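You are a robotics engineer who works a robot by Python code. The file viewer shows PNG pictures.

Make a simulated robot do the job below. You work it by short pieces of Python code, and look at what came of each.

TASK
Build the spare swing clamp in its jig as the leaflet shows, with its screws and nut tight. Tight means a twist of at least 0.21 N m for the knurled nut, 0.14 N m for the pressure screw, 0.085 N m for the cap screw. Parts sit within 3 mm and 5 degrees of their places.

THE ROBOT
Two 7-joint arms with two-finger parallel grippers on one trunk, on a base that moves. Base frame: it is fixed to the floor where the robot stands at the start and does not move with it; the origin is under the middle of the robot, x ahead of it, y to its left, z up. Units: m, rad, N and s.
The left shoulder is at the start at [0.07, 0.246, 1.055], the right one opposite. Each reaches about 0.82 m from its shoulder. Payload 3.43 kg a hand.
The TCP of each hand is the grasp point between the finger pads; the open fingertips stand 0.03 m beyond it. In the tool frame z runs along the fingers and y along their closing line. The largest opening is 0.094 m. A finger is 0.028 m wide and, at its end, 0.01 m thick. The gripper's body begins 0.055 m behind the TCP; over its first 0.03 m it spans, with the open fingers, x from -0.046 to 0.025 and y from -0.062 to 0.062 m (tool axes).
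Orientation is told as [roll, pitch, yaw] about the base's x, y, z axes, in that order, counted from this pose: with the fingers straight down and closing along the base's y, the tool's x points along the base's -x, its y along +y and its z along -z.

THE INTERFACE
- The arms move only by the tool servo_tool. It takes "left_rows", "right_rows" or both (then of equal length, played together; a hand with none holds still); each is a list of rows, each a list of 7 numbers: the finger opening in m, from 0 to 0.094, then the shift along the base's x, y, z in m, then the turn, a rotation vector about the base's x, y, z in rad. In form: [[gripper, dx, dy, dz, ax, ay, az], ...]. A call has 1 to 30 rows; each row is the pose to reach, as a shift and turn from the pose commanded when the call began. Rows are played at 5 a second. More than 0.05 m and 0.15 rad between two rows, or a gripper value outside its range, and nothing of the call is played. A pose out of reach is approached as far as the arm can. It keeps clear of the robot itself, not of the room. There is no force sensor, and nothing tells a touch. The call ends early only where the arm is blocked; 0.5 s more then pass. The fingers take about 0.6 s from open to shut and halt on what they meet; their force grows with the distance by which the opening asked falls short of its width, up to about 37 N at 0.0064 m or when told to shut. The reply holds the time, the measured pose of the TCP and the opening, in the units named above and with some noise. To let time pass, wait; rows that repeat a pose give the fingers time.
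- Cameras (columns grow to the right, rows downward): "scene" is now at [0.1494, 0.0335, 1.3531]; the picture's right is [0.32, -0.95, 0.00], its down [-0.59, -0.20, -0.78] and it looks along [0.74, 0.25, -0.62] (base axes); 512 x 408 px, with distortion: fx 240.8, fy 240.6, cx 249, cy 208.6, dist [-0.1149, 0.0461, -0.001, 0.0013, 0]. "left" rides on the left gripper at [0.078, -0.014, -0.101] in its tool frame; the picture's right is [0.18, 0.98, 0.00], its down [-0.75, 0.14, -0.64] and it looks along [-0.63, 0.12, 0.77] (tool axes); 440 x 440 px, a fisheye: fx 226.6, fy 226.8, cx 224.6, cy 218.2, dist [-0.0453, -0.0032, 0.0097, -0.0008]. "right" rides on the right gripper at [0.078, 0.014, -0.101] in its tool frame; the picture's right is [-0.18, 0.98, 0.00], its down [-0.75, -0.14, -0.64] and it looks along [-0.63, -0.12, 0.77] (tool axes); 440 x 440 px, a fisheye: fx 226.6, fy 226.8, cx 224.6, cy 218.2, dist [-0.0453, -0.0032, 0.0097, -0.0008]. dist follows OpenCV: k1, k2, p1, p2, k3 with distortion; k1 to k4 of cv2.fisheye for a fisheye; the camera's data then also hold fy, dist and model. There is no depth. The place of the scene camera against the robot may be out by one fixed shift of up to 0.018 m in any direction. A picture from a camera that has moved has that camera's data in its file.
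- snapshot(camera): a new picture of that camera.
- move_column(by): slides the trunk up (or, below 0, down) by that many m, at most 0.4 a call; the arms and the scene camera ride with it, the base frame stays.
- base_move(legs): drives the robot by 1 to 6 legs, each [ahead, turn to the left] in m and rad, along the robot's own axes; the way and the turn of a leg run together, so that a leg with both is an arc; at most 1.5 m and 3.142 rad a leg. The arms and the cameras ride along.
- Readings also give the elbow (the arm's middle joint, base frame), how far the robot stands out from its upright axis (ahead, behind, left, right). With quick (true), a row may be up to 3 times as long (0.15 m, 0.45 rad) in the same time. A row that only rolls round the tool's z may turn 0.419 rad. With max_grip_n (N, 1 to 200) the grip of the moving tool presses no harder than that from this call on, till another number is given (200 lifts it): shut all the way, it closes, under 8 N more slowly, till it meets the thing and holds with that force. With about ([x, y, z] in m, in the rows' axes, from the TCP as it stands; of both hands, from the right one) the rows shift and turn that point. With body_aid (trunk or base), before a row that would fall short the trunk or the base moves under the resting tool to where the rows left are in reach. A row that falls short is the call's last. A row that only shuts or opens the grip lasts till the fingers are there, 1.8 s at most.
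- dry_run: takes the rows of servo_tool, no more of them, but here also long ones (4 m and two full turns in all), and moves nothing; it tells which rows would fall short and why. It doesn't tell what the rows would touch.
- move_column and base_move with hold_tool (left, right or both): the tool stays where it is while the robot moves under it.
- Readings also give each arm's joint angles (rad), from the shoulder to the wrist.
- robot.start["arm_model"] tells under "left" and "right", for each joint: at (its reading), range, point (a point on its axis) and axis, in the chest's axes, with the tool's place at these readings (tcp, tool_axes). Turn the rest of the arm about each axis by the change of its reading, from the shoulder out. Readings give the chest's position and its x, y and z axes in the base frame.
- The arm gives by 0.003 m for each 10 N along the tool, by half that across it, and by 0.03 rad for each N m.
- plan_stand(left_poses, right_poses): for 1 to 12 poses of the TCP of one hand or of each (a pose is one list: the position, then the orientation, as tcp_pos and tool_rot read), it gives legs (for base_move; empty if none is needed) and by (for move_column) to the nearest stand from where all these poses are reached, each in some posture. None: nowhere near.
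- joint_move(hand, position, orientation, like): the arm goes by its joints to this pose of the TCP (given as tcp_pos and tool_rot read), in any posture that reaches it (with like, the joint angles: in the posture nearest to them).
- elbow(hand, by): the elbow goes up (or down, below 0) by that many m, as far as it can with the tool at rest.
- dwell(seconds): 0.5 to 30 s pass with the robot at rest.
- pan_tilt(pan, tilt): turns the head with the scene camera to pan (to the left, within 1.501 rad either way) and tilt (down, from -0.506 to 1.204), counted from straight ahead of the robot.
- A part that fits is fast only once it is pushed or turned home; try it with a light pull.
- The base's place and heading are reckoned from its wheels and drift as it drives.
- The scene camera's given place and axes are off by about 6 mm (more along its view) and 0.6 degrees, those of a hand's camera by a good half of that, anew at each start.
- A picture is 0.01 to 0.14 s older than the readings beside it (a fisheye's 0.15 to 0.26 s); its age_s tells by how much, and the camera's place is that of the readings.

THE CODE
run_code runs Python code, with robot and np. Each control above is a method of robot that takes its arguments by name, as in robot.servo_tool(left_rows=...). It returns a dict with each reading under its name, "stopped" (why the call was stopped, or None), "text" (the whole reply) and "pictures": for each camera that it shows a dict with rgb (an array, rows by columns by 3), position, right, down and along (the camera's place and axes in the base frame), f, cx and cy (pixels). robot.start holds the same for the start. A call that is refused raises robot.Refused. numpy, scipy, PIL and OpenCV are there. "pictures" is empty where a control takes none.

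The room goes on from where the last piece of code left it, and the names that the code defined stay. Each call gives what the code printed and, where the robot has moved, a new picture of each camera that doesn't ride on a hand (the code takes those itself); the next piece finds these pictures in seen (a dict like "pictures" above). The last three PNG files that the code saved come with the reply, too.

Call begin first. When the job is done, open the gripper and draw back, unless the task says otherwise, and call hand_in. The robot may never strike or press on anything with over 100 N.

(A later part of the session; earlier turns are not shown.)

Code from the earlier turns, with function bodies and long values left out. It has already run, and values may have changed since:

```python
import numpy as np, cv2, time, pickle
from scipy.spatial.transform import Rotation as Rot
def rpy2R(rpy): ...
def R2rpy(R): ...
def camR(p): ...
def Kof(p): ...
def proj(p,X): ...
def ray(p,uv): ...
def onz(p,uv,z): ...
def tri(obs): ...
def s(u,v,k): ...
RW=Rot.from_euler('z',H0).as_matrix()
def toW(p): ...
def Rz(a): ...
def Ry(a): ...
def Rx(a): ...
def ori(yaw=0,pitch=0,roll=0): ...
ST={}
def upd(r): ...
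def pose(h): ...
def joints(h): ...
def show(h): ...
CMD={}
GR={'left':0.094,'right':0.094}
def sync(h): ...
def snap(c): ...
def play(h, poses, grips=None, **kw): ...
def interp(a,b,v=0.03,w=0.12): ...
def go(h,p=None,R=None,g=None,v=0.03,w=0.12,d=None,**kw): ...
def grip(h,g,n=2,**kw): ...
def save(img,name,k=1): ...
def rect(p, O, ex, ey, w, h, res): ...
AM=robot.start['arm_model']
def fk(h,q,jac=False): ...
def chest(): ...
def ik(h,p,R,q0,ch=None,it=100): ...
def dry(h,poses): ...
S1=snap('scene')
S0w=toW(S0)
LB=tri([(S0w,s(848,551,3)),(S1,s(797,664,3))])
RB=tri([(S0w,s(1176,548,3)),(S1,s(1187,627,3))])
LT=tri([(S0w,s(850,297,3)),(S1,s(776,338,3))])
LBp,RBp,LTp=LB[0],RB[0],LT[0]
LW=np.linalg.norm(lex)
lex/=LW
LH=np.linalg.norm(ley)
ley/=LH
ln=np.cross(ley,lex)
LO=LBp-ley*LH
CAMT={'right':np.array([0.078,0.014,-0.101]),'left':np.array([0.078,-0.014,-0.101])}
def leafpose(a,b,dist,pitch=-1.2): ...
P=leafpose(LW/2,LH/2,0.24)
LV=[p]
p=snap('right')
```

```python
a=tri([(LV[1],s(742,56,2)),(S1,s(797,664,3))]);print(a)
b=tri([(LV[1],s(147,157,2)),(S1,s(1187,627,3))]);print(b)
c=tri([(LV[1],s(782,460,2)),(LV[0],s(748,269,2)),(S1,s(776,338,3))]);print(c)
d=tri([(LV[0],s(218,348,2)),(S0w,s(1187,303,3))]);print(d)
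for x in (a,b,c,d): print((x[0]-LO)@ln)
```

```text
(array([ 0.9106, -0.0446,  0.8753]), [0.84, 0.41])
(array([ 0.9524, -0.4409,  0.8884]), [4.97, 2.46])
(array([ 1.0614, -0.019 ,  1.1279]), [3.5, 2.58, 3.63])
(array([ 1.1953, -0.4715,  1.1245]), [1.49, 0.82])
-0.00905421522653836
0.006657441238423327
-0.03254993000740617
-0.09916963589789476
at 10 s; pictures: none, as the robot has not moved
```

```python
for a,b in [(0.10,0.10),(0.31,0.10)]:
    go('right',*leafpose(a,b,0.20,-0.92));show('right')
    robot.dwell(seconds=0.5)
    p=snap('right');LV.append(p)
save(LV[2]['rgb'],'a.png',2);save(LV[3]['rgb'],'b.png',2)
sift=cv2.SIFT_create()
def rectg(p): return cv2.cvtColor(np.clip(rect(p,LO-lex*.01-ley*.01,lex,ley,LW+.02,LH+.02,0.0005),0,255).astype(np.uint8),cv2.COLOR_RGB2GRAY)
F=[sift.detectAndCompute(rectg(p),None) for p in LV]
def back(p,pt): return proj(p,LO-lex*.01-ley*.01+lex*(pt[0]+.5)*.0005+ley*(pt[1]+.5)*.0005)[0]
PTS=[]
for i,j in [(2,3),(1,2),(1,3),(0,2),(0,3)]:
    m=cv2.BFMatcher().knnMatch(F[i][1],F[j][1],k=2)
    g=[a for a,b in m if a.distance<0.7*b.distance]
    T=[tri([(LV[i],back(LV[i],F[i][0][a.queryIdx].pt)),(LV[j],back(LV[j],F[j][0][a.trainIdx].pt))]) for a in g]
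    T=[(X,e) for X,e in T if max(e)<3 and abs((X-LO)@ln)<0.06]
    X=np.array([t[0] for t in T]);print(i,j,len(X),np.median([t[1][0] for t in T]))
    A=np.c_[np.ones(len(X)),(X-LO)@lex,(X-LO)@ley];y=(X-LO)@ln
    w=np.ones(len(X))
    for it in range(10):
        cf=np.linalg.lstsq(A*w[:,None],y*w,rcond=None)[0];rr=y-A@cf;w=1/(1+(rr/0.003)**2)
    print(cf,np.median(abs(rr)))
```

```text
right [ 0.9548 -0.1492  1.1467] rpy [ 0.002 -0.918  0.129] open 0.0939 q [ 2.203  0.529  1.218  1.307  1.216  1.122 -2.71 ] t 12.1 stopped None
right [ 0.9719 -0.281   1.146 ] rpy [-0.001 -0.92   0.131] open 0.0939 q [ 2.318  0.679  0.969  1.225  1.569  0.946 -3.012] t 14.4 stopped None
2 3 311 0.16
[-0.0394  0.0166  0.0652] 0.00026739366110404075
1 2 203 0.41
[-0.0393  0.0127  0.0644] 0.0004401776473831262
1 3 234 0.27
[-0.0338  0.016   0.0464] 0.0006697378672142467
0 2 359 0.49
[-0.034   0.0013  0.0658] 0.0004772304000300216
0 3 430 0.395
[-0.035   0.0272  0.0426] 0.0010242774682734535
at 15 s; pictures: scene, a.png, b.png
```

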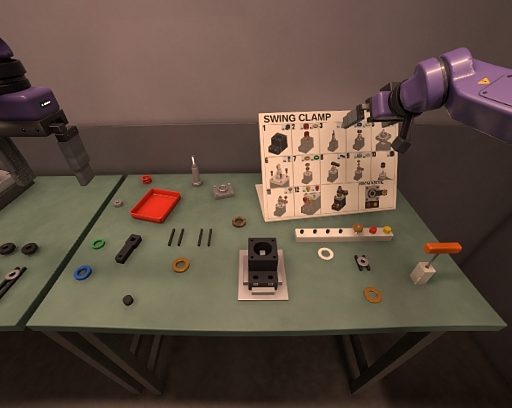

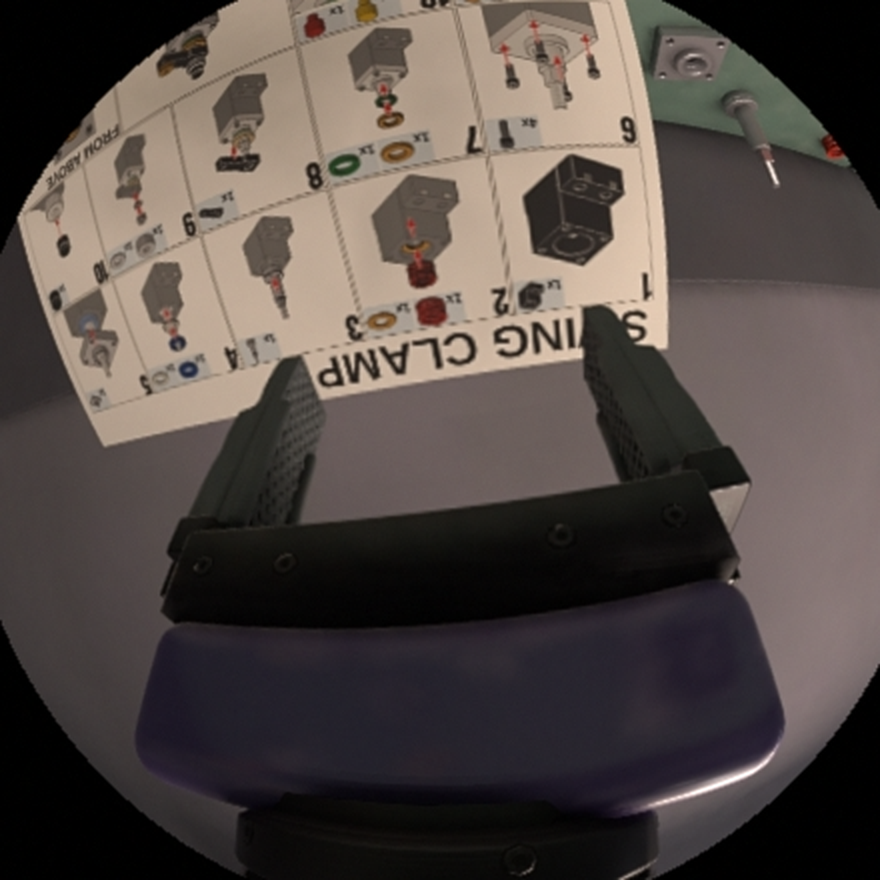

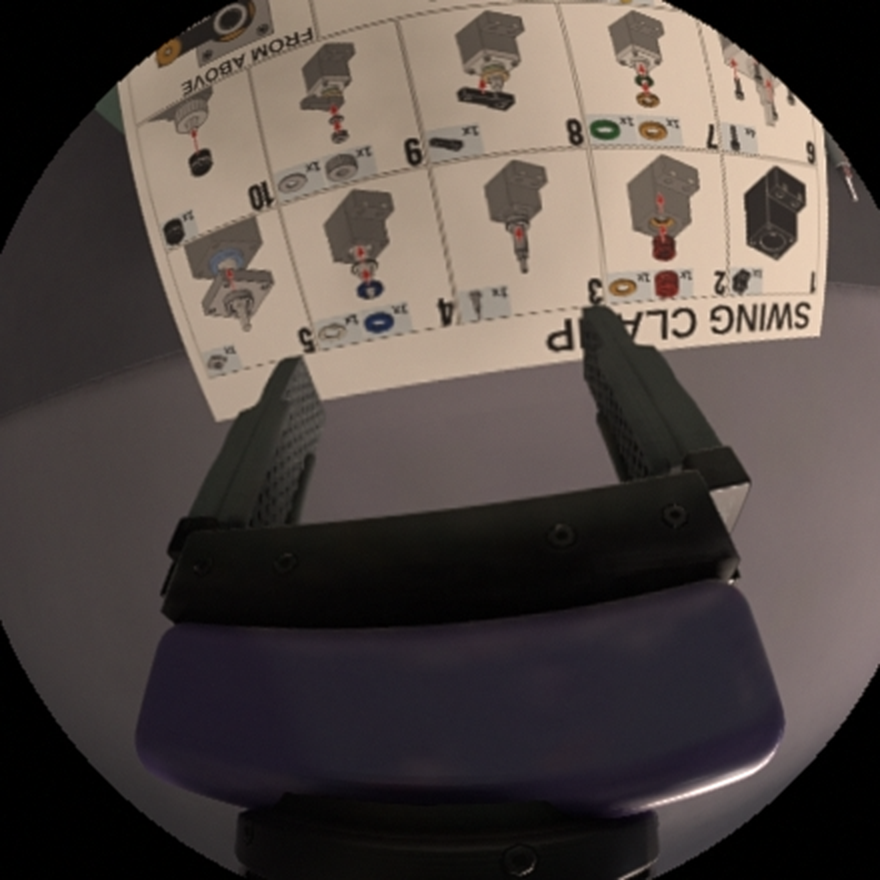

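```python
print(ST)
print(CMD['right'],pose('right'))
print(dry('right',[CMD['right']]))
```

```text
{'stopped': None, 'taken': '', 'time': 14.4, 'left_tcp_pos': [0.6251, 0.4612, 1.1726], 'left_tool_rot': [0.0, -0.001, 0.218], 'left_opening': 0.094, 'left_joint angles': [2.96, -0.23, -0.431, 1.484, 0.908, -1.929, 0.229], 'left_elbow': [0.3451, 0.2767, 1.3303], 'right_tcp_pos': [1.0096, -0.0652, 1.146], 'right_tool_rot': [-0.001, -0.92, 0.348], 'right_opening': 0.0939, 'right_joint angles': [2.318, 0.679, 0.969, 1.225, 1.569, 0.946, -3.012], 'right_elbow': [0.5868, -0.2902, 1.2078], 'trunk travel left (down, up)': [-0.635, 0.205], 'robot x, y, heading': [0.2447, 0.0569, 0.217], 'stands out': [0.761, 0.272, 0.375, 0.486], 'chest position': [0.244, 0.0548, 1.0556], 'chest axes': [[0.9763, 0.2166, -0.0003], [-0.2166, 0.9763, 0.0002], [0.0004, -0.0001, 1.0]], 'head pan, tilt': [0.0, 0.698], "right joints allow a turn about the tool's z of": [5.934, 0.0], 'right hand out of reach, approached as far as the arm can': 'row 6 (row 6: joint 7 at its end (1 is at the shoulder); short by 0.025 m and 0.0 rad)'}
(array([ 0.9825, -0.3583,  1.1475]), array([[-0.6007, -0.1296,  0.7889],
       [-0.0785,  0.9916,  0.1031],
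       [-0.7956, -0.    , -0.6058]])) (array([ 0.9719, -0.281 ,  1.146 ]), array([[-0.6006, -0.1298,  0.7889],
       [-0.0791,  0.9915,  0.1029],
       [-0.7956, -0.0006, -0.6058]]))
every row is in reach
at 15 s; pictures: scene
```

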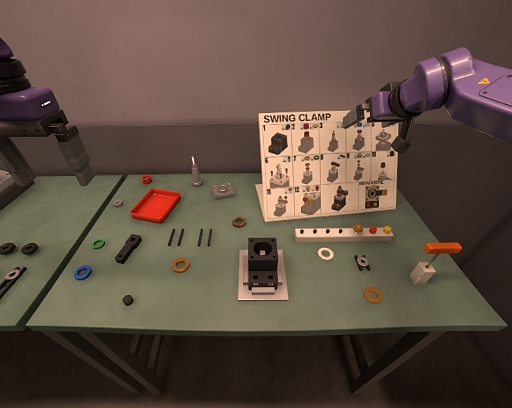

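```python
lib3=r'''
STD=set(['stopped','text','pictures','taken','time','trunk travel left (down, up)','robot x, y, heading','stands out','chest position','chest axes','head pan, tilt']+[h+k for h in('left','right') for k in('_tcp_pos','_tool_rot','_opening','_joint angles','_elbow'," joints allow a turn about the tool's z of")])
class Short(Exception): pass
def upd(r):
    for k,v in r.items():
        if k in STD and k not in('pictures','text'): ST[k]=v
    return r
def play(h,poses,grips=None,soft=False,**kw):
    r=None
    if grips is None: grips=[GR[h]]*len(poses)
    for i in range(0,len(poses),30):
        p0,R0_=CMD[h]; rows=[]
        for (p,R),g in zip(poses[i:i+30],grips[i:i+30]):
            rows.append([float(g)]+list(map(float,RW@(p-p0)))+list(map(float,RW@Rot.from_matrix(R@R0_.T).as_rotvec())))
        r=upd(robot.servo_tool(**{h+'_rows':rows},**kw))
        CMD[h]=(np.array(p),np.array(R)); GR[h]=g
        extra={k:v for k,v in r.items() if k not in STD}
        if r['stopped'] or extra: print('!!',r['stopped'],extra)
        if r['stopped'] or any('reach' in k for k in extra):
            sync(h); show(h)
            if not soft: raise Short()
            return r
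    return r
def jmove(h,p,R,like=None):
    kw={} if like is None else {'like':[float(x) for x in like]}
    r=upd(robot.joint_move(hand=h,position=list(map(float,RW@np.array(p))),orientation=list(map(float,R2rpy(RW@R))),**kw))
    extra={k:v for k,v in r.items() if k not in STD}
    if r['stopped'] or extra: print('!!',r['stopped'],extra)
    CMD[h]=(np.array(p,float),R)
    if r['stopped']: sync(h); raise Short()
    return r
def wait(t=0.5): return upd(robot.dwell(seconds=t))
def iks(h,p,R,n=60,ch=None):
    rg=np.array(AM[h]['range']);out=[]
    rs=np.random.RandomState(0)
    for i in range(n):
        q,ok=ik(h,p,R,rs.uniform(rg[:,0],rg[:,1]),ch,60)
        if ok:
            c,Rc=ch or chest();el=Rc@fk(h,q,True)[3][3]+c
            out.append((np.min(np.minimum(q-rg[:,0],rg[:,1]-q)),q,el))
    return sorted(out,key=lambda x:-x[0])
'''
open('lib3.py','w').write(lib3);exec(lib3);sync('right')
for m,q,el in iks('right',[0.75,-0.03,1.0],ori(0),80)[:25]: print(round(m,2),q,el)
print()
for m,q,el in iks('left',[0.75,-0.03,1.0],ori(0),80)[:25]: print(round(m,2),q,el)
```

```text
0.75 [ 2.0398  0.3468  1.3629  1.4931 -0.5153 -1.9097  1.7161] [ 0.5749 -0.316   1.1776]
0.73 [ 2.0984  0.3329  1.289   1.493  -0.4842 -1.8477  1.6631] [ 0.5691 -0.3126  1.1908]
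0.66 [ 2.2763  0.2616  1.0594  1.4931 -0.3563 -1.6683  1.4897] [ 0.5479 -0.2948  1.2302]
0.46 [ 2.508   0.0789  0.7376  1.4932 -0.0704 -1.4611  1.2009] [ 0.5099 -0.2479  1.2764]
0.41 [ 2.553   0.0259  0.6688  1.4933  0.012  -1.4285  1.1304] [ 0.5007 -0.2341  1.2838]
0.36 [ 2.1798  0.3071  1.1857  1.4944  1.6166  1.7644 -2.6458] [ 0.56   -0.3063  1.209 ]
0.35 [ 2.0999  0.3331  1.2873  1.4941  1.4899  1.8463 -2.6475] [ 0.5689 -0.3127  1.1912]
0.33 [ 1.9627  0.3589  1.4598  1.494   1.2743  1.9949 -2.6741] [ 0.5818 -0.319   1.16  ]
0.32 [ 2.6304 -0.0863  0.5404  1.4931  0.188  -1.3837  0.991 ] [ 0.483  -0.2049  1.2936]
0.28 [ 1.8405  0.3629  1.6125  1.4941  1.074   2.139  -2.7248] [ 0.5911 -0.3199  1.1316]
0.27 [ 2.4405  0.1464  0.8364  1.4941  2.082   1.5169 -2.7294] [ 0.5224 -0.2655  1.2641]
0.26 [ 1.81    0.3611  1.6506  1.494   1.0213  2.1776 -2.7422] [ 0.5932 -0.3195  1.1245]
0.24 [ 2.4887  0.1001  0.7669  1.4941  2.1844  1.4766 -2.7654] [ 0.5136 -0.2535  1.273 ]
0.23 [ 1.7671  0.3571  1.7044  1.4944  0.9445  2.2337 -2.7699] [ 0.5958 -0.3185  1.1143]
0.19 [ 2.539   0.0439  0.6913  1.4941  2.3004  1.4381 -2.8131] [ 0.5036 -0.2388  1.2816]
0.17 [ 1.6936  0.3443  1.7965  1.494   0.8024  2.3384 -2.8307] [ 0.5998 -0.3154  1.0967]
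0.12 [ 2.7245 -0.2802  0.3511  1.4933  0.4955 -1.3721  0.7825] [ 0.4573 -0.1552  1.2961]
0.09 [ 1.6194  0.3246  1.8904  1.4939  0.6402  2.4578 -2.9122] [ 0.603  -0.3105  1.0786]
0.02 [ 1.5705  0.3076  1.9529  1.4939  0.517   2.5486 -2.982 ] [ 0.6047 -0.3063  1.0665]
0.02 [ 2.7584 -0.3814  0.2601  1.4932  0.6565 -1.3935  0.6905] [ 0.4463 -0.1303  1.2915]
0.02 [ 1.4584  0.2545  2.0989  1.4934 -0.4573 -2.8423  2.4483] [ 0.6069 -0.2929  1.0382]
0.02 [ 1.4584  0.2545  2.0989  1.4934 -0.4573 -2.8423  2.4483] [ 0.6069 -0.2929  1.0382]
0.02 [ 1.4584  0.2545  2.0989  1.4934 -0.4573 -2.8423  2.4483] [ 0.6069 -0.2929  1.0382]
0.02 [ 2.7584 -0.3814  0.2601  1.4932  0.6565 -1.3935  0.6905] [ 0.4463 -0.1303  1.2915]
0.02 [ 1.4584  0.2545  2.099   1.4934 -0.4572 -2.8423  2.4484] [ 0.6069 -0.2929  1.0382]

0.54 [ 2.0809  0.1343  1.3007  1.3251 -0.4509 -1.8446  1.69  ] [0.5772 0.258  1.1908]
0.44 [ 2.2898  0.043   1.0184  1.3248 -0.2413 -1.6384  1.4711] [0.5484 0.2347 1.2353]
0.38 [ 2.0873  0.133   1.2924  1.3258  1.5355  1.8375 -2.6175] [0.5765 0.2577 1.1923]
0.38 [ 2.0665  0.1384  1.3196  1.3256  1.498   1.8597 -2.6189] [0.5789 0.259  1.1876]
0.37 [ 1.9913  0.1535  1.4179  1.3253  1.3612  1.9433 -2.6305] [0.5868 0.2629 1.1703]
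0.33 [ 2.4419 -0.0762  0.7971  1.3246 -0.0121 -1.5162  1.2777] [0.5204 0.2042 1.262 ]
0.32 [ 2.4498 -0.0835  0.7855  1.3251  0.0016 -1.5107  1.2668] [0.5188 0.2024 1.2632]
0.32 [ 1.844   0.1621  1.6097  1.3258  1.0843  2.1219 -2.686 ] [0.5991 0.2651 1.1353]
0.31 [ 2.364  -0.0074  0.9136  1.3263  2.07    1.574  -2.6896] [0.5356 0.2218 1.2492]
0.3 [ 2.383  -0.023   0.8856  1.3255  2.1115  1.5591 -2.7023] [0.5321 0.2178 1.2525]
0.28 [ 1.7862  0.1575  1.6845  1.3254  0.968   2.1995 -2.7225] [0.6028 0.2639 1.1212]
0.26 [ 1.7565  0.1539  1.7234  1.3257  0.9056  2.2414 -2.7444] [0.6044 0.263  1.1139]
0.24 [ 2.5167 -0.1577  0.6785  1.3249  0.138  -1.4715  1.1662] [0.504  0.1835 1.2717]
0.22 [ 2.4765 -0.1112  0.7437  1.3254  2.3273  1.4934 -2.7807] [0.5131 0.1953 1.2669]
0.14 [ 1.6423  0.1273  1.8732  1.3253  0.6392  2.4214 -2.8606] [0.6091 0.2563 1.0854]
0.14 [ 2.5916 -0.262   0.5469  1.325   0.3266 -1.445   1.0402] [0.4855 0.1575 1.2774]
0.13 [ 1.6372  0.1258  1.88    1.3254  0.626   2.4304 -2.8672] [0.6092 0.2559 1.0841]
0.11 [ 2.6118 -0.2955  0.5079  1.3247  0.3866 -1.4428  1.0033] [0.48   0.1493 1.2779]
0.02 [ 1.5632  0.0981  1.9788  1.3253  0.4154  2.5739 -2.982 ] [0.6105 0.2489 1.0654]
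0.02 [ 2.657  -0.3814  0.4118  1.3245  0.54   -1.448   0.9157] [0.467  0.1286 1.2768]
0.02 [ 1.4665  0.0485  2.1111  1.3252 -0.5488 -2.8423  2.4611] [0.6101 0.2363 1.0408]
0.02 [ 1.4665  0.0485  2.1111  1.3252 -0.5487 -2.8423  2.4612] [0.6101 0.2363 1.0408]
0.02 [ 1.4666  0.0486  2.111   1.3252 -0.5488 -2.8423  2.461 ] [0.6101 0.2363 1.0408]
0.02 [ 2.657  -0.3814  0.4118  1.3245  0.54   -1.448   0.9157] [0.467  0.1286 1.2768]
0.02 [ 1.4665  0.0486  2.111   1.3252 -0.5488 -2.8423  2.461 ] [0.6101 0.2363 1.0408]
at 15 s; pictures: none, as the robot has not moved
```

```python
go('right',[0.78,-0.22,1.22],ori(0.13,-1.0));show('right')
tp,tR=np.array([0.72,-0.25,1.2]),ori(0.0,-0.6)
sol=[x for x in iks('right',tp,tR,80) if x[1][5]<0]
for m,q,el in sol[:6]: print(round(m,2),q,el)
jmove('right',tp,tR,like=sol[0][1]);show('right')
# updated leaflet plane
A_=lambda a,b: LO+lex*a+ley*b+ln*(-0.037+0.014*a+0.058*b)
nO=A_(0,0);nex=A_(1,0)-nO;nex/=np.linalg.norm(nex);ney=A_(0,1)-nO;ney-=nex*(ney@nex);ney/=np.linalg.norm(ney)
LO,lex,ley=nO,nex,ney;ln=np.cross(ley,lex);print(LO,lex,ley,ln)
for a,b in [(0.1,0.1),(0.3,0.1),(0.1,0.22),(0.33,0.22)]:
    P=leafpose(a,b,0.175,-0.92);print(P[0],dry('right',[P]))
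```

```text
right [ 0.7794 -0.2196  1.2209] rpy [-0.007 -0.996  0.136] open 0.0939 q [ 2.724  0.995  1.079  1.939  1.222  1.325 -2.684] t 17.2 stopped None
0.6 [ 2.3692  1.0333  1.5742  1.8671 -0.6991 -2.1115  1.5688] [ 0.4418 -0.4779  1.1794]
0.45 [-0.617   2.1156 -1.7502  1.8668 -0.696  -2.0068  1.4978] [ 0.4261 -0.4769  1.1946]
0.45 [-0.5843  2.119  -1.7886  1.8672 -0.6946 -1.9848  1.4834] [ 0.4228 -0.4765  1.1979]
0.35 [-0.2352  2.2093 -2.2117  1.8668 -0.6461 -1.7351  1.305 ] [ 0.3825 -0.4628  1.2372]
0.31 [ 1.8795  0.95    2.1594  1.8672 -0.6148 -2.5484  1.8782] [ 0.4951 -0.4655  1.1279]
0.29 [-0.8653  2.1113 -1.4585  1.8668 -0.6965 -2.1766  1.6128] [ 0.4511 -0.4775  1.1705]
right [ 0.7187 -0.2496  1.2002] rpy [-0.001 -0.599  0.001] open 0.0939 q [ 2.386  1.031  1.557  1.862 -0.696 -2.103  1.56 ] t 21.8 stopped None
[ 1.0673 -0.0196  1.1296] [ 0.1205 -0.9927  0.0071] [-0.4947 -0.0663 -0.8665] [-0.8607 -0.1009  0.499 ]
[ 1.0076 -0.1405  1.1318] every row is in reach
[ 1.0317 -0.339   1.1333] every row is in reach
[ 0.9483 -0.1484  1.0279] every row is in reach
[ 0.976  -0.3767  1.0295] every row is in reach
at 22 s; pictures: scene
```

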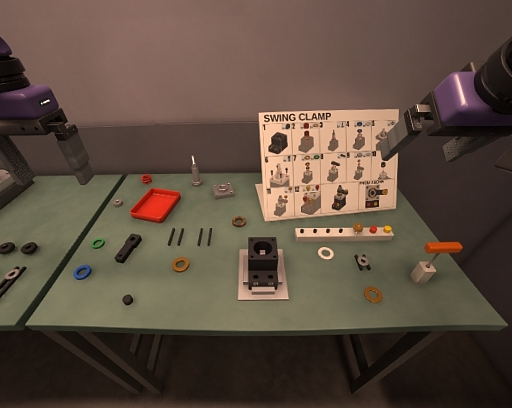

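```python
print(tri([(S0w,s(1292,590,3)),(S1,s(1385,743,3))]))
LV2=[]
for a,b,dd,pt in [(0.11,0.08,0.18,-0.9),(0.31,0.08,0.18,-0.9),(0.31,0.17,0.185,-0.8),(0.12,0.17,0.185,-0.8)]:
    go('right',*leafpose(a,b,dd,pt));wait(0.5);show('right')
    LV2.append(snap('right'))
save(rect(LV2[0],LO,lex,ley,0.22,0.19,0.00016),'a.png')
save(rect(LV2[1],LO+lex*0.2,lex,ley,0.22,0.19,0.00016),'b.png')
save(np.hstack([rect(LV2[3],LO+ley*0.11,lex,ley,0.21,0.19,0.00022),rect(LV2[2],LO+lex*0.21+ley*0.11,lex,ley,0.22,0.19,0.00022)]),'c.png')
```

```text
(array([ 0.7014, -0.4266,  0.9981]), [0.61, 0.83])
right [ 1.0152 -0.1487  1.1483] rpy [-0.003 -0.898  0.132] open 0.0939 q [ 1.916  0.335  1.627  0.864 -1.45  -1.285  0.822] t 25.2 stopped None
right [ 1.0388 -0.3488  1.1506] rpy [-0.004 -0.899  0.133] open 0.0939 q [ 1.887  0.429  1.759  0.435 -1.278 -1.264  0.213] t 27.7 stopped None
right [ 0.9888 -0.3546  1.0617] rpy [ 0.003 -0.799  0.131] open 0.0939 q [ 1.742  0.806  1.714  1.08  -1.363 -1.26   0.515] t 29.6 stopped None
right [ 0.965  -0.1662  1.0612] rpy [ 0.003 -0.799  0.131] open 0.0939 q [ 1.822  0.59   1.6    1.3   -1.503 -1.333  1.033] t 32.1 stopped None
at 32 s; pictures: scene, a.png, b.png, c.png
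```

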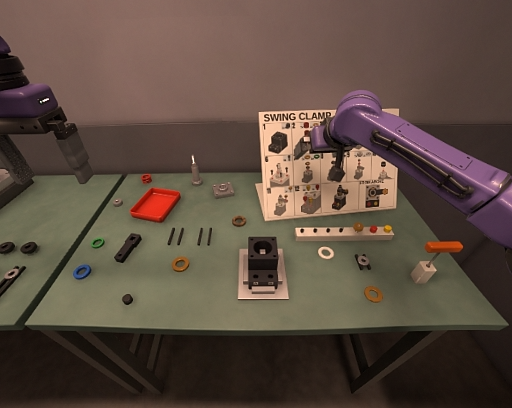

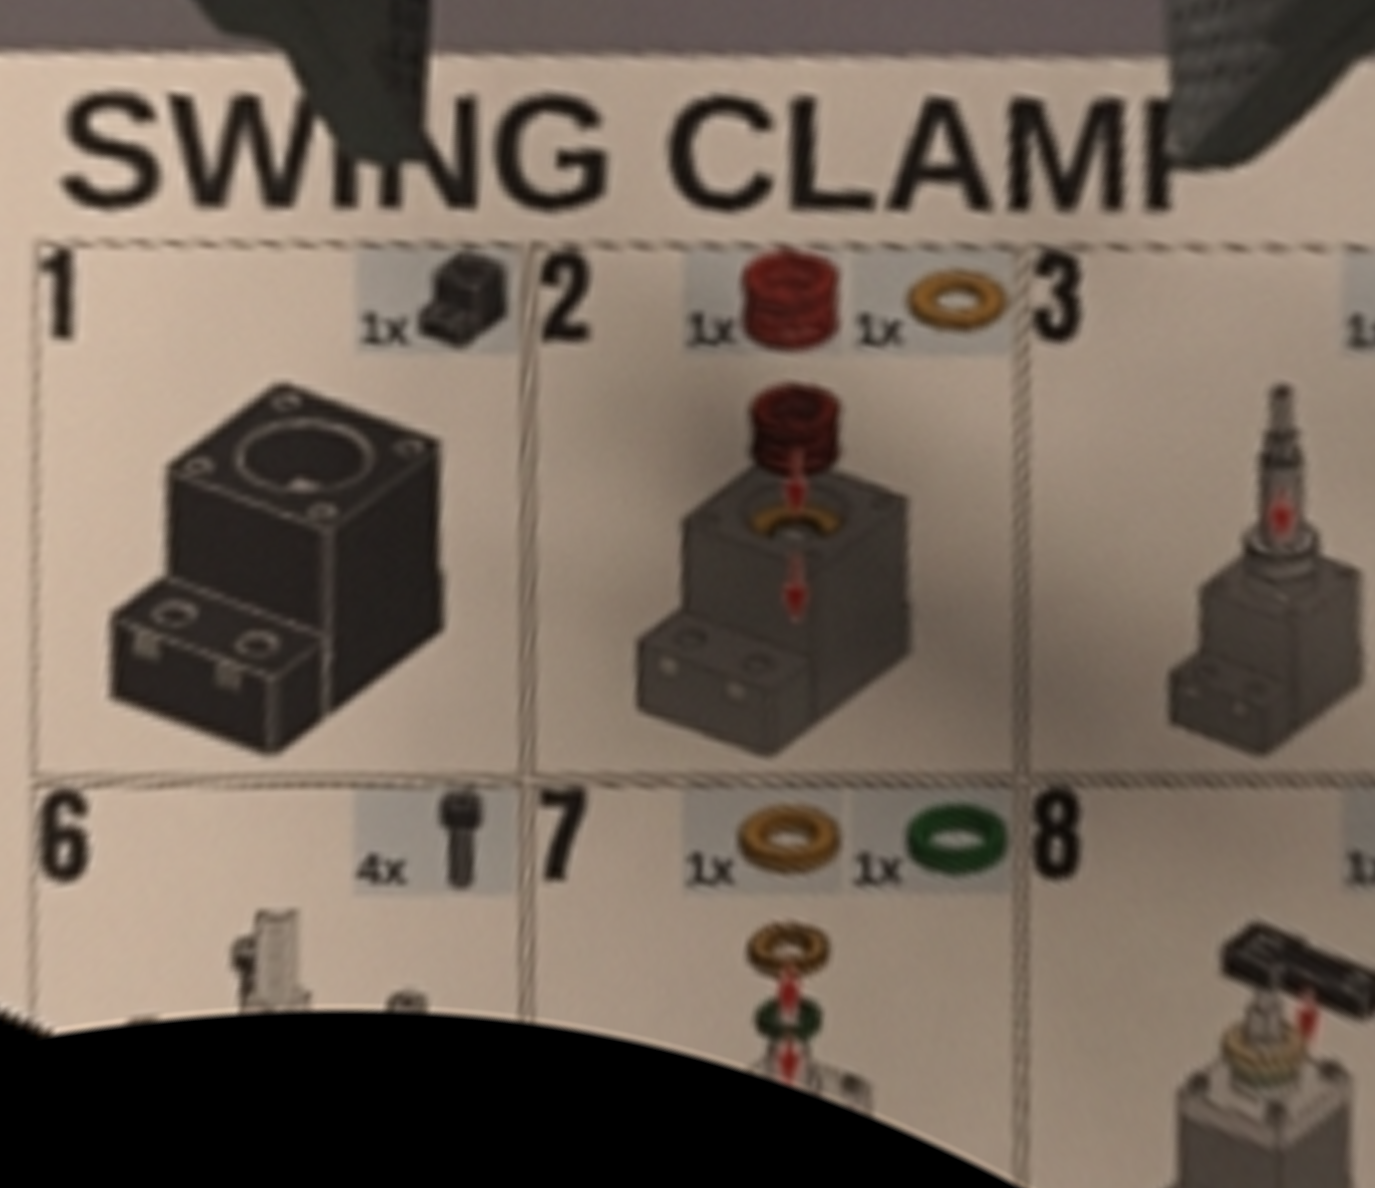

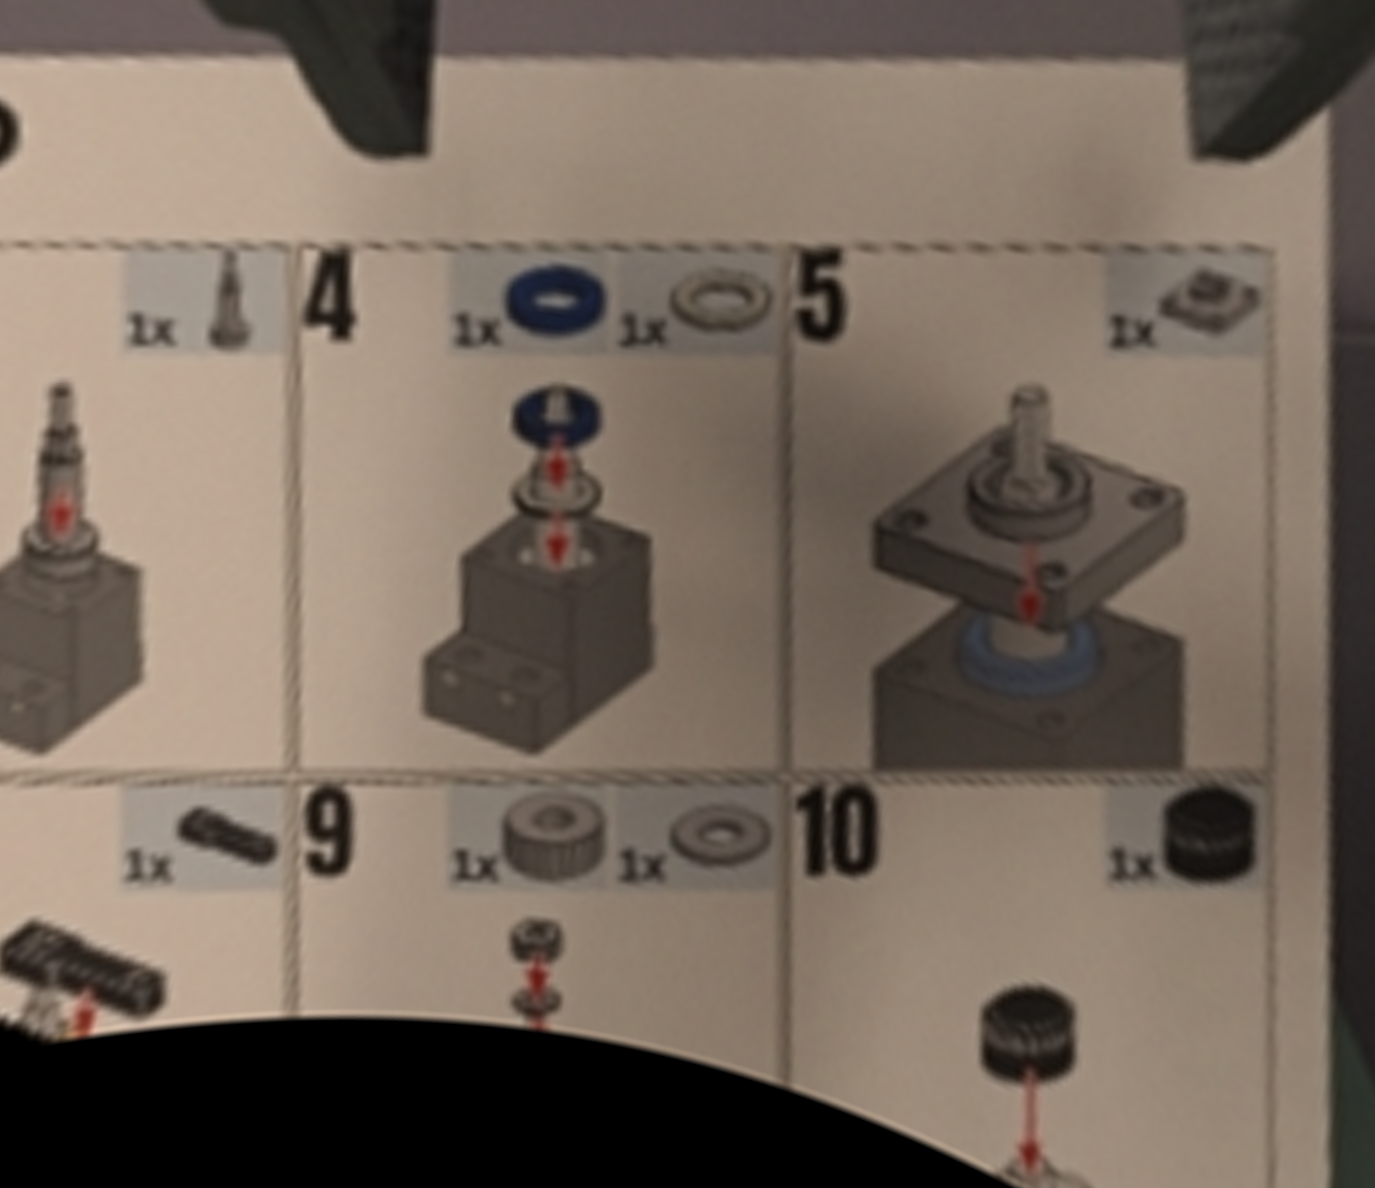

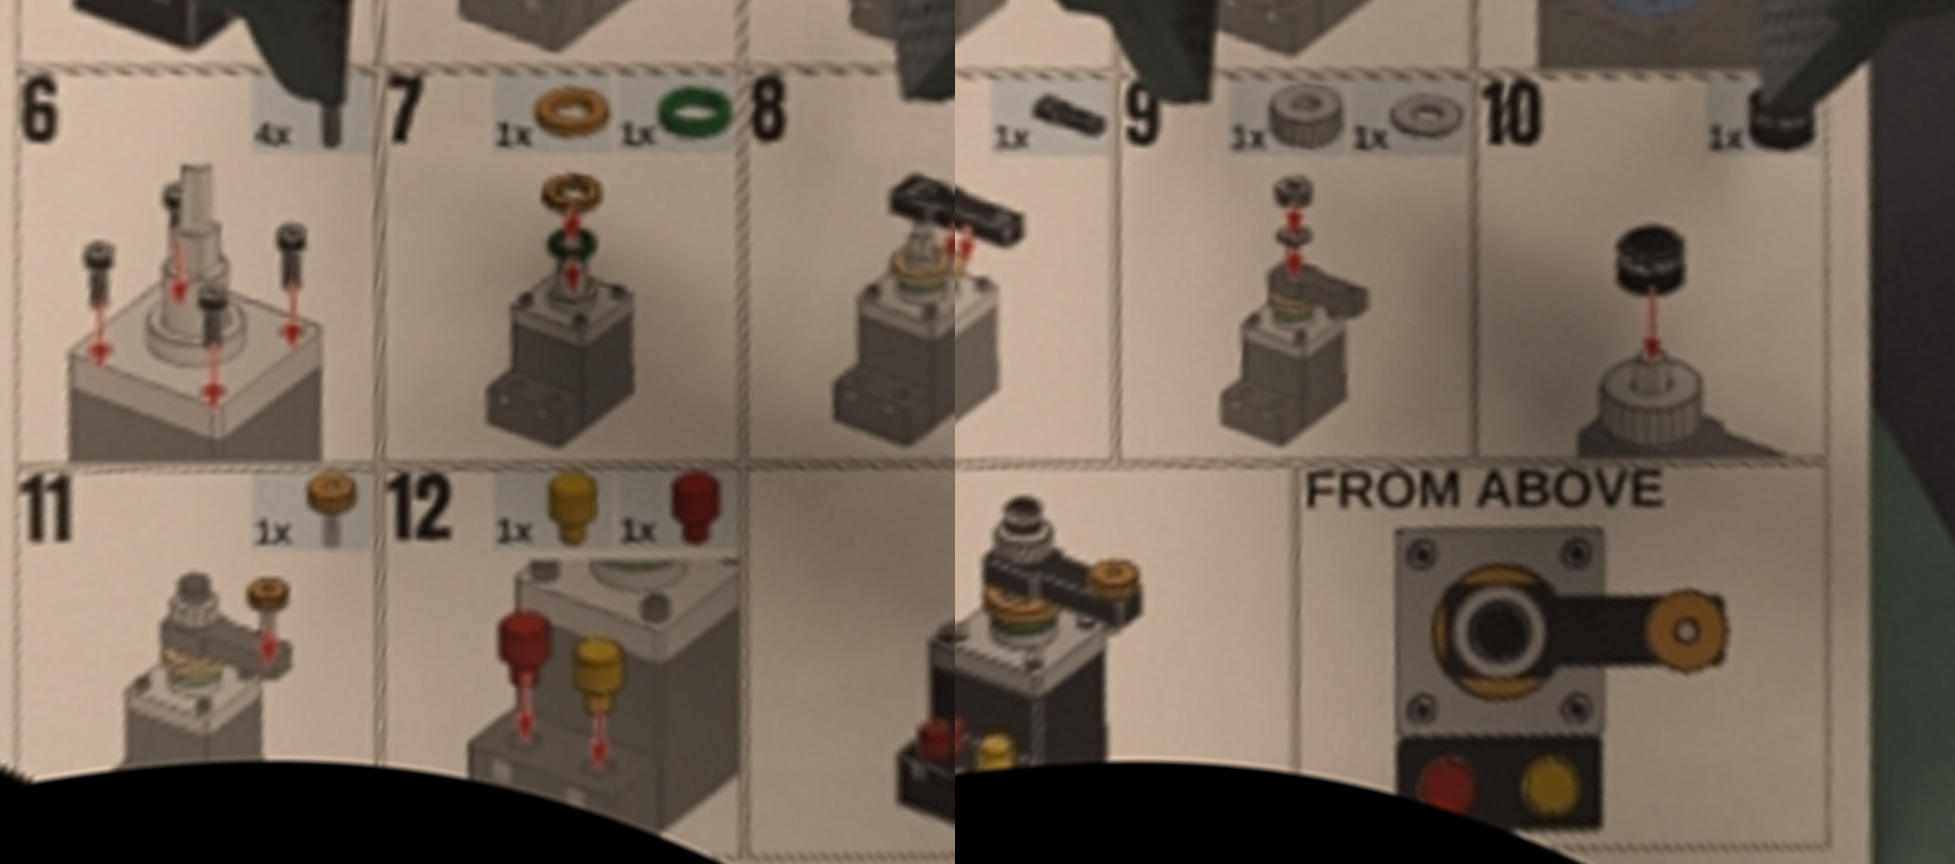

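```python
LC=LO+lex*0.215+ley*0.15
def calpose(yaw,pitch,roll,dist=0.16,off=(0,0)):
    R=ori(0.12+yaw,pitch)@Rz(roll)
    return LC+lex*off[0]+ley*off[1]-R[:,2]*dist,R
CP=[(0,-0.75,0),(0,-0.8,-0.8),(0,-0.85,-1.6),(0,-0.9,-2.4),(0,-0.9,-3.1),(0.45,-0.9,-2.0),(0.45,-0.9,-0.8),(0.45,-0.8,0),(0.4,-0.8,0.8),(0,-0.85,1.4),(-0.35,-0.85,0.6),(-0.35,-0.8,-0.4),(0,-0.4,0)]
PP=[calpose(*c) for c in CP]
print(dry('right',PP))
for P in PP: print(P[0],(P[0]-LO)@ln,P[0]+P[1]@CAMT['right'])
```

```text
every row is in reach
[ 0.9108 -0.256   1.1182] 0.15293347651393363 [ 0.7841 -0.2572  1.1389]
[ 0.9051 -0.2567  1.1126] 0.15509250586316858 [ 0.7941 -0.3166  1.1368]
[ 0.8997 -0.2573  1.1067] 0.1568638847183611 [ 0.8261 -0.3452  1.1646]
[ 0.8946 -0.2579  1.1006] 0.15824318555488978 [ 0.8533 -0.3264  1.201 ]
[ 0.8946 -0.2579  1.1006] 0.15824318555488978 [ 0.8659 -0.2788  1.224 ]
[ 0.9135 -0.3106  1.1006] 0.1472725396344979 [ 0.8986 -0.4113  1.1788]
[ 0.9135 -0.3106  1.1006] 0.1472725396344979 [ 0.8381 -0.4138  1.1129]
[ 0.9224 -0.3049  1.1126] 0.14504579410672233 [ 0.8081 -0.3615  1.127 ]
[ 0.9194 -0.3     1.1126] 0.1471112788862377 [ 0.7971 -0.2943  1.1512]
[ 0.8997 -0.2573  1.1067] 0.1568638847183611 [ 0.8152 -0.1877  1.1738]
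[ 0.902  -0.2155  1.1067] 0.1506682431984514 [ 0.8045 -0.1356  1.131 ]
[ 0.9073 -0.2168  1.1126] 0.14917663057755226 [ 0.7803 -0.205   1.1275]
[ 0.9572 -0.2504  1.1485] 0.12753754788882343 [ 0.8451 -0.2498  1.2112]
at 32 s; pictures: scene
```

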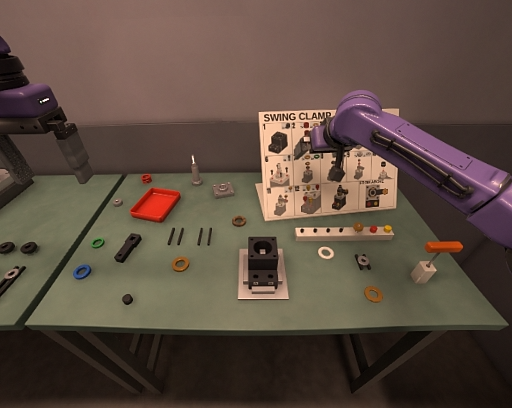

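```python
lib4=r'''
def look(h,t=0.6):
    wait(t);p=snap(h);p['q']=joints(h);p['ch']=chest();p['cmd']=CMD[h];return p
'''
exec(lib4)
CALR=[]
for P in PP:
    go('right',*P,w=0.14);p=look('right');CALR.append(p)
    tp,tR=p['tp'],p['tR']
    c,Rc=p['ch'];fp,fR=fk('right',p['q'])
    print('tcp-cmd',(tp-P[0])*1e3,'cam in tool',tR.T@(p['position']-tp)*1e3,'rot',Rot.from_matrix(tR.T@camR(p)).as_rotvec(),'fk',(Rc@fp+c-tp)*1e3)
save(np.vstack([np.hstack([p['rgb'] for p in CALR[i:i+4]]) for i in (0,4,8)]),'a.png')
```

```text
tcp-cmd [-0.6809 -0.2501 -2.1085] cam in tool [  75.8594   15.9193 -100.4578] rot [-0.5094 -0.6098  1.6755] fk [0.5538 0.924  2.061 ]
tcp-cmd [ 0.07   -0.5287 -0.7113] cam in tool [  77.3247   14.7729 -100.5796] rot [-0.5066 -0.6087  1.6747] fk [-0.3202 -0.1015 -0.444 ]
tcp-cmd [ 0.6669 -1.1776 -0.7356] cam in tool [  76.7337   14.4205 -100.4677] rot [-0.5035 -0.6074  1.6744] fk [-0.2884 -0.2957  1.6493]
tcp-cmd [ 0.6064 -1.1689  0.6042] cam in tool [  75.6689   13.0518 -100.2233] rot [-0.5058 -0.6107  1.6725] fk [-0.7339  1.0219  0.4732]
tcp-cmd [ 0.6825 -1.2881  0.3042] cam in tool [ 77.885   13.551  -99.9984] rot [-0.5068 -0.6076  1.6771] fk [ 0.0869 -0.1383 -0.3094]
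tcp-cmd [0.6401 0.3833 0.3042] cam in tool [  77.2135   15.4745 -100.0656] rot [-0.5044 -0.6112  1.6771] fk [-1.1588 -0.4928  0.198 ]
tcp-cmd [0.0757 0.6101 0.5042] cam in tool [ 78.0766  15.1968 -99.7181] rot [-0.5054 -0.6094  1.6758] fk [-0.4688  0.2789 -0.5362]
tcp-cmd [0.0735 0.8403 0.3887] cam in tool [  76.0345   12.3332 -100.2005] rot [-0.5092 -0.607   1.6783] fk [ 0.2828 -0.3359  1.0575]
tcp-cmd [-0.6457 -0.3849  0.4887] cam in tool [ 75.1348  14.3756 -99.0433] rot [-0.5029 -0.6085  1.6757] fk [ 0.939  -0.1011  0.1251]
tcp-cmd [0.1656 0.2641 0.2644] cam in tool [  77.2738   15.3568 -100.7447] rot [-0.5058 -0.6138  1.6774] fk [ 0.2269 -1.1345  0.2797]
tcp-cmd [ 0.9287  0.7008 -0.3356] cam in tool [  75.9935   14.8683 -102.5667] rot [-0.5057 -0.612   1.6752] fk [-0.4771 -0.4897  1.5109]
tcp-cmd [-0.2547  1.034   0.3887] cam in tool [ 76.9176  13.8072 -99.2432] rot [-0.5038 -0.611   1.6773] fk [-0.3084  0.1578  0.9463]
tcp-cmd [ 0.9085 -0.3547  0.292 ] cam in tool [  77.69     15.6241 -101.3357] rot [-0.5035 -0.6104  1.6783] fk [-1.4276  0.6958 -0.0023]
at 64 s; pictures: scene, a.png
```

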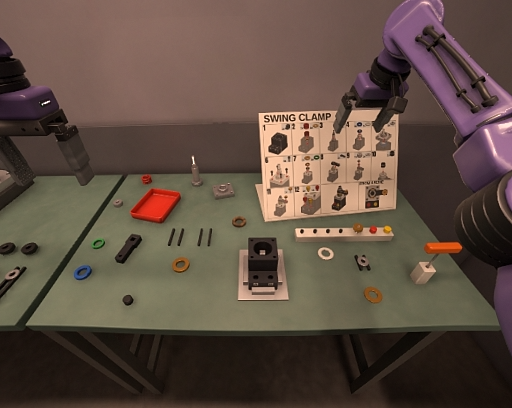

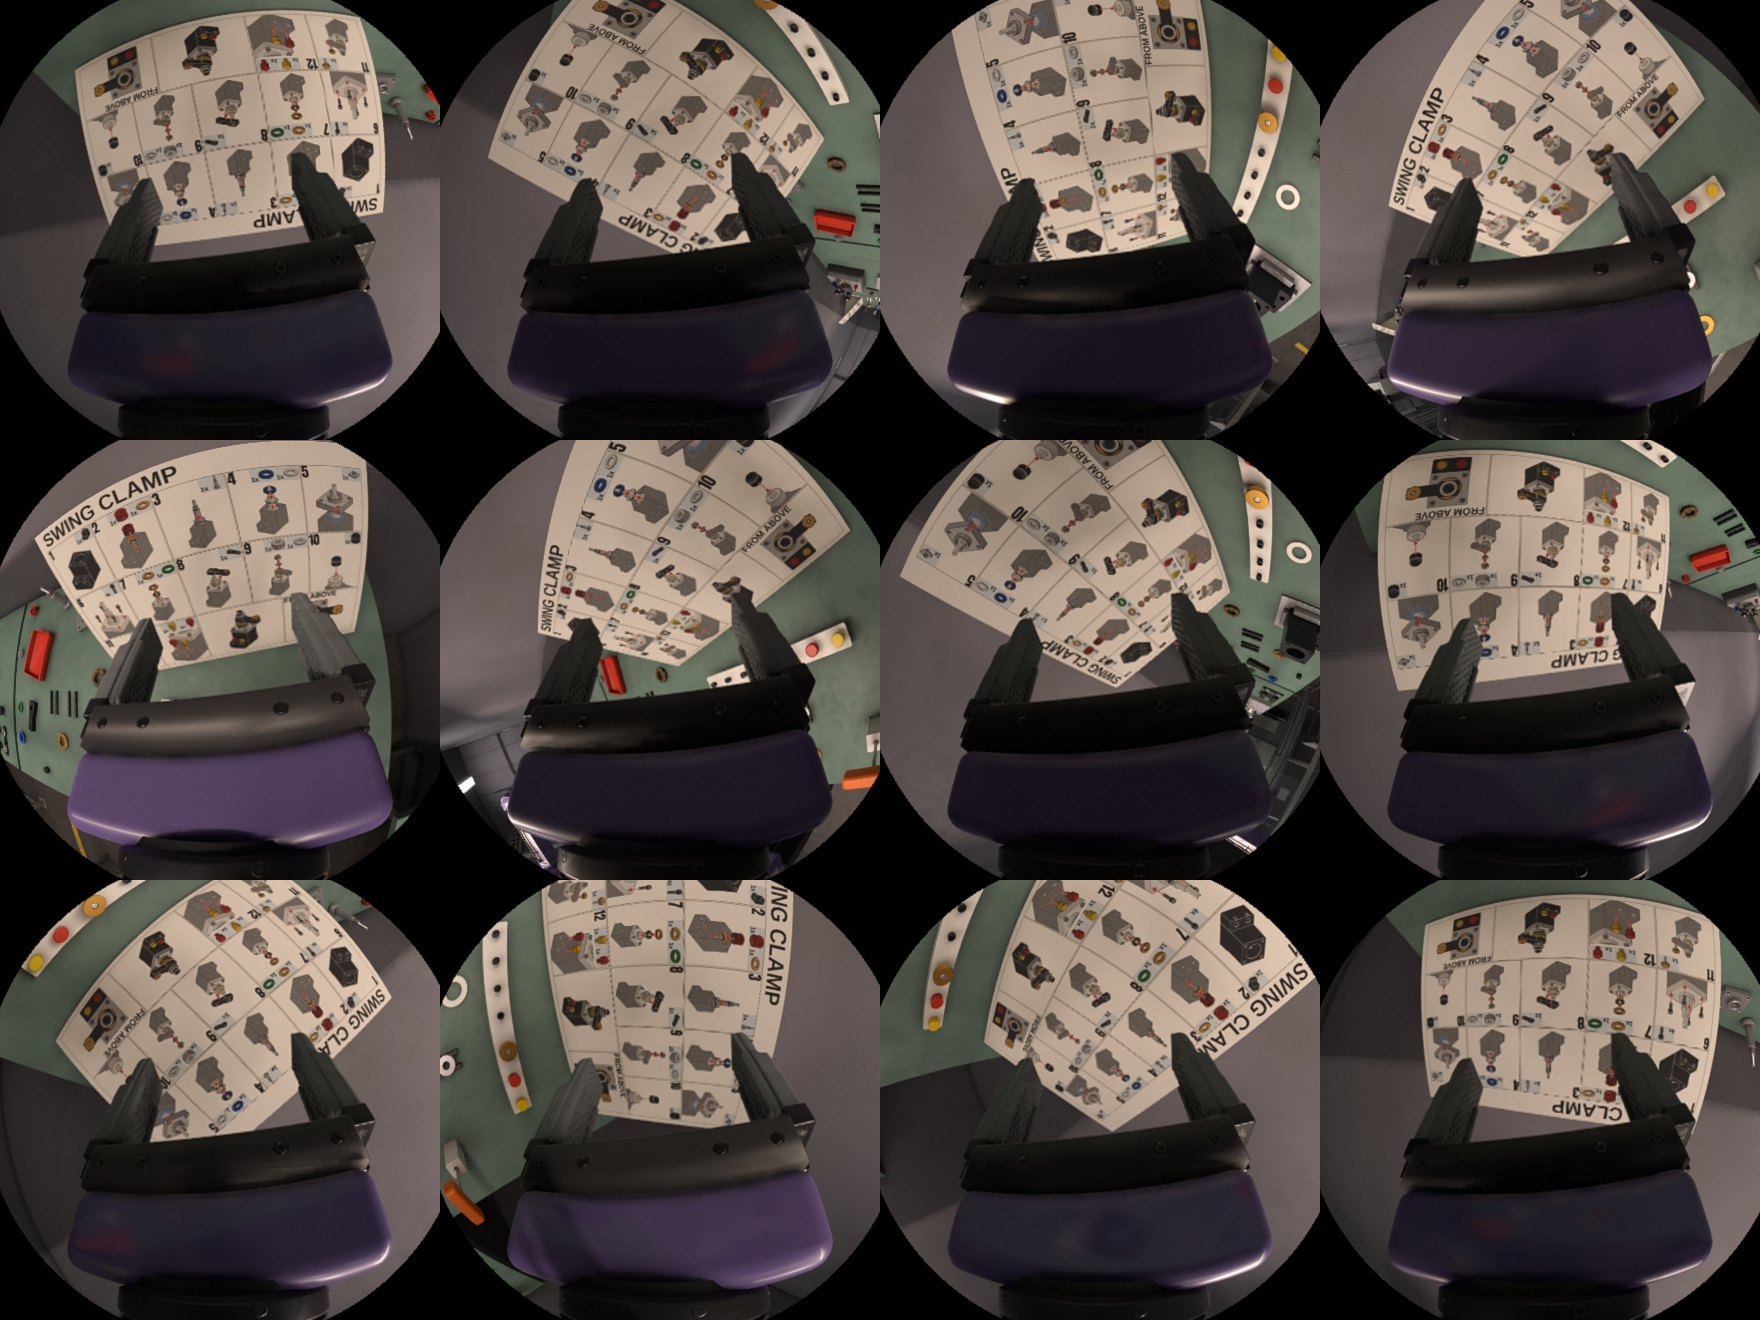

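```python
for i in range(5):
    p=look('right',0.5);print(p['position']*1e3,p['along'],p['tp']*1e3,p['q'],p['ch'][0]*1e3)
from scipy.optimize import least_squares
from scipy.sparse import lil_matrix
RES=0.0005
def rectg(p): return cv2.cvtColor(np.clip(rect(p,LO,lex,ley,0.44,0.32,RES),0,255).astype(np.uint8),cv2.COLOR_RGB2GRAY)
def okmask(p):
    m=np.zeros((440,440,3),np.uint8)
    cv2.circle(m,(224,218),225,(255,255,255),-1)
    poly=np.array([(60,440),(70,255),(105,195),(145,168),(172,205),(165,252),(298,238),(283,145),(310,142),(345,170),(385,225),(400,440)])
    if p['cam']=='left': poly=np.array([(55,440),(65,250),(85,195),(135,152),(163,155),(160,205),(150,245),(285,260),(275,205),(295,178),(320,195),(362,265),(385,440)])
    cv2.fillPoly(m,[poly],(0,0,0));m[:4]=0;m[:,:4]=0;m[:,-4:]=0
    q=dict(p);q['rgb']=m
    return rect(q,LO,lex,ley,0.44,0.32,RES)[...,0]>250
ref=LV[1]
def tracks(views,refs):
    G=[rectg(p) for p in views];M=[cv2.erode(okmask(p).astype(np.uint8),np.ones((41,41)))>0 for p in views]
    out=[]
    used=np.zeros_like(M[0])
    for r in refs:
        mk=(M[r]&~used).astype(np.uint8);mk[:30]=0;mk[-40:]=0;mk[:,:15]=0;mk[:,-40:]=0
        cs=cv2.goodFeaturesToTrack(cv2.GaussianBlur(G[r],(0,0),2),200,0.08,25,mask=mk,blockSize=15)
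        used|=M[r]
        if cs is None: continue
        for c in cs[:,0].astype(int):
            x,y=c
            if x<36 or y<36 or x>880-37 or y>640-37: continue
            T=G[r][y-18:y+19,x-18:x+19];ob={}
            for j in range(len(views)):
                if not M[j][y,x]: continue
                S=cv2.matchTemplate(G[j][y-36:y+37,x-36:x+37],T,cv2.TM_CCOEFF_NORMED)
                _,mx,_,(a,b)=cv2.minMaxLoc(S)
                if mx<0.85 or not(0<a<36 and 0<b<36): continue
                da=(S[b,a-1]-S[b,a+1])/(2*(S[b,a-1]-2*S[b,a]+S[b,a+1]));db=(S[b-1,a]-S[b+1,a])/(2*(S[b-1,a]-2*S[b,a]+S[b+1,a]))
                ob[j]=proj(views[j],LO+lex*(x+a+da-18+.5)*RES+ley*(y+b+db-18+.5)*RES)[0]
            if len(ob)>=4: out.append((np.array([(x+.5)*RES,(y+.5)*RES]),ob))
    return out
VW=CALR+LV2+LV
TR=tracks(VW,[0,12,4]);print(len(TR),sum(len(t[1]) for t in TR))
```

```text
[ 845.9142 -249.0673 1211.8   ] [ 0.8876 -0.0113 -0.4605] [ 958.0595 -250.8542 1148.8   ] [ 2.047  0.218  1.405  0.363 -0.731 -1.93   0.656] [ 249.6509    2.304  1055.6   ]
[ 845.9142 -249.0673 1211.8   ] [ 0.8876 -0.0113 -0.4605] [ 958.0595 -250.8542 1148.8   ] [ 2.047  0.218  1.405  0.363 -0.731 -1.93   0.656] [ 249.6509    2.304  1055.6   ]
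[ 845.9142 -249.0673 1211.8   ] [ 0.8876 -0.0113 -0.4605] [ 958.0595 -250.8542 1148.8   ] [ 2.047  0.218  1.405  0.363 -0.731 -1.93   0.656] [ 249.6509    2.304  1055.6   ]
[ 845.9142 -249.0673 1211.8   ] [ 0.8876 -0.0112 -0.4605] [ 958.0595 -250.8542 1148.8   ] [ 2.047  0.218  1.405  0.363 -0.731 -1.93   0.656] [ 249.6509    2.304  1055.6   ]
[ 845.9142 -249.0673 1211.8   ] [ 0.8876 -0.0113 -0.4605] [ 958.0595 -250.8542 1148.8   ] [ 2.047  0.218  1.405  0.363 -0.731 -1.93   0.656] [ 249.6509    2.304  1055.6   ]
151 2065
at 67 s; pictures: scene
```

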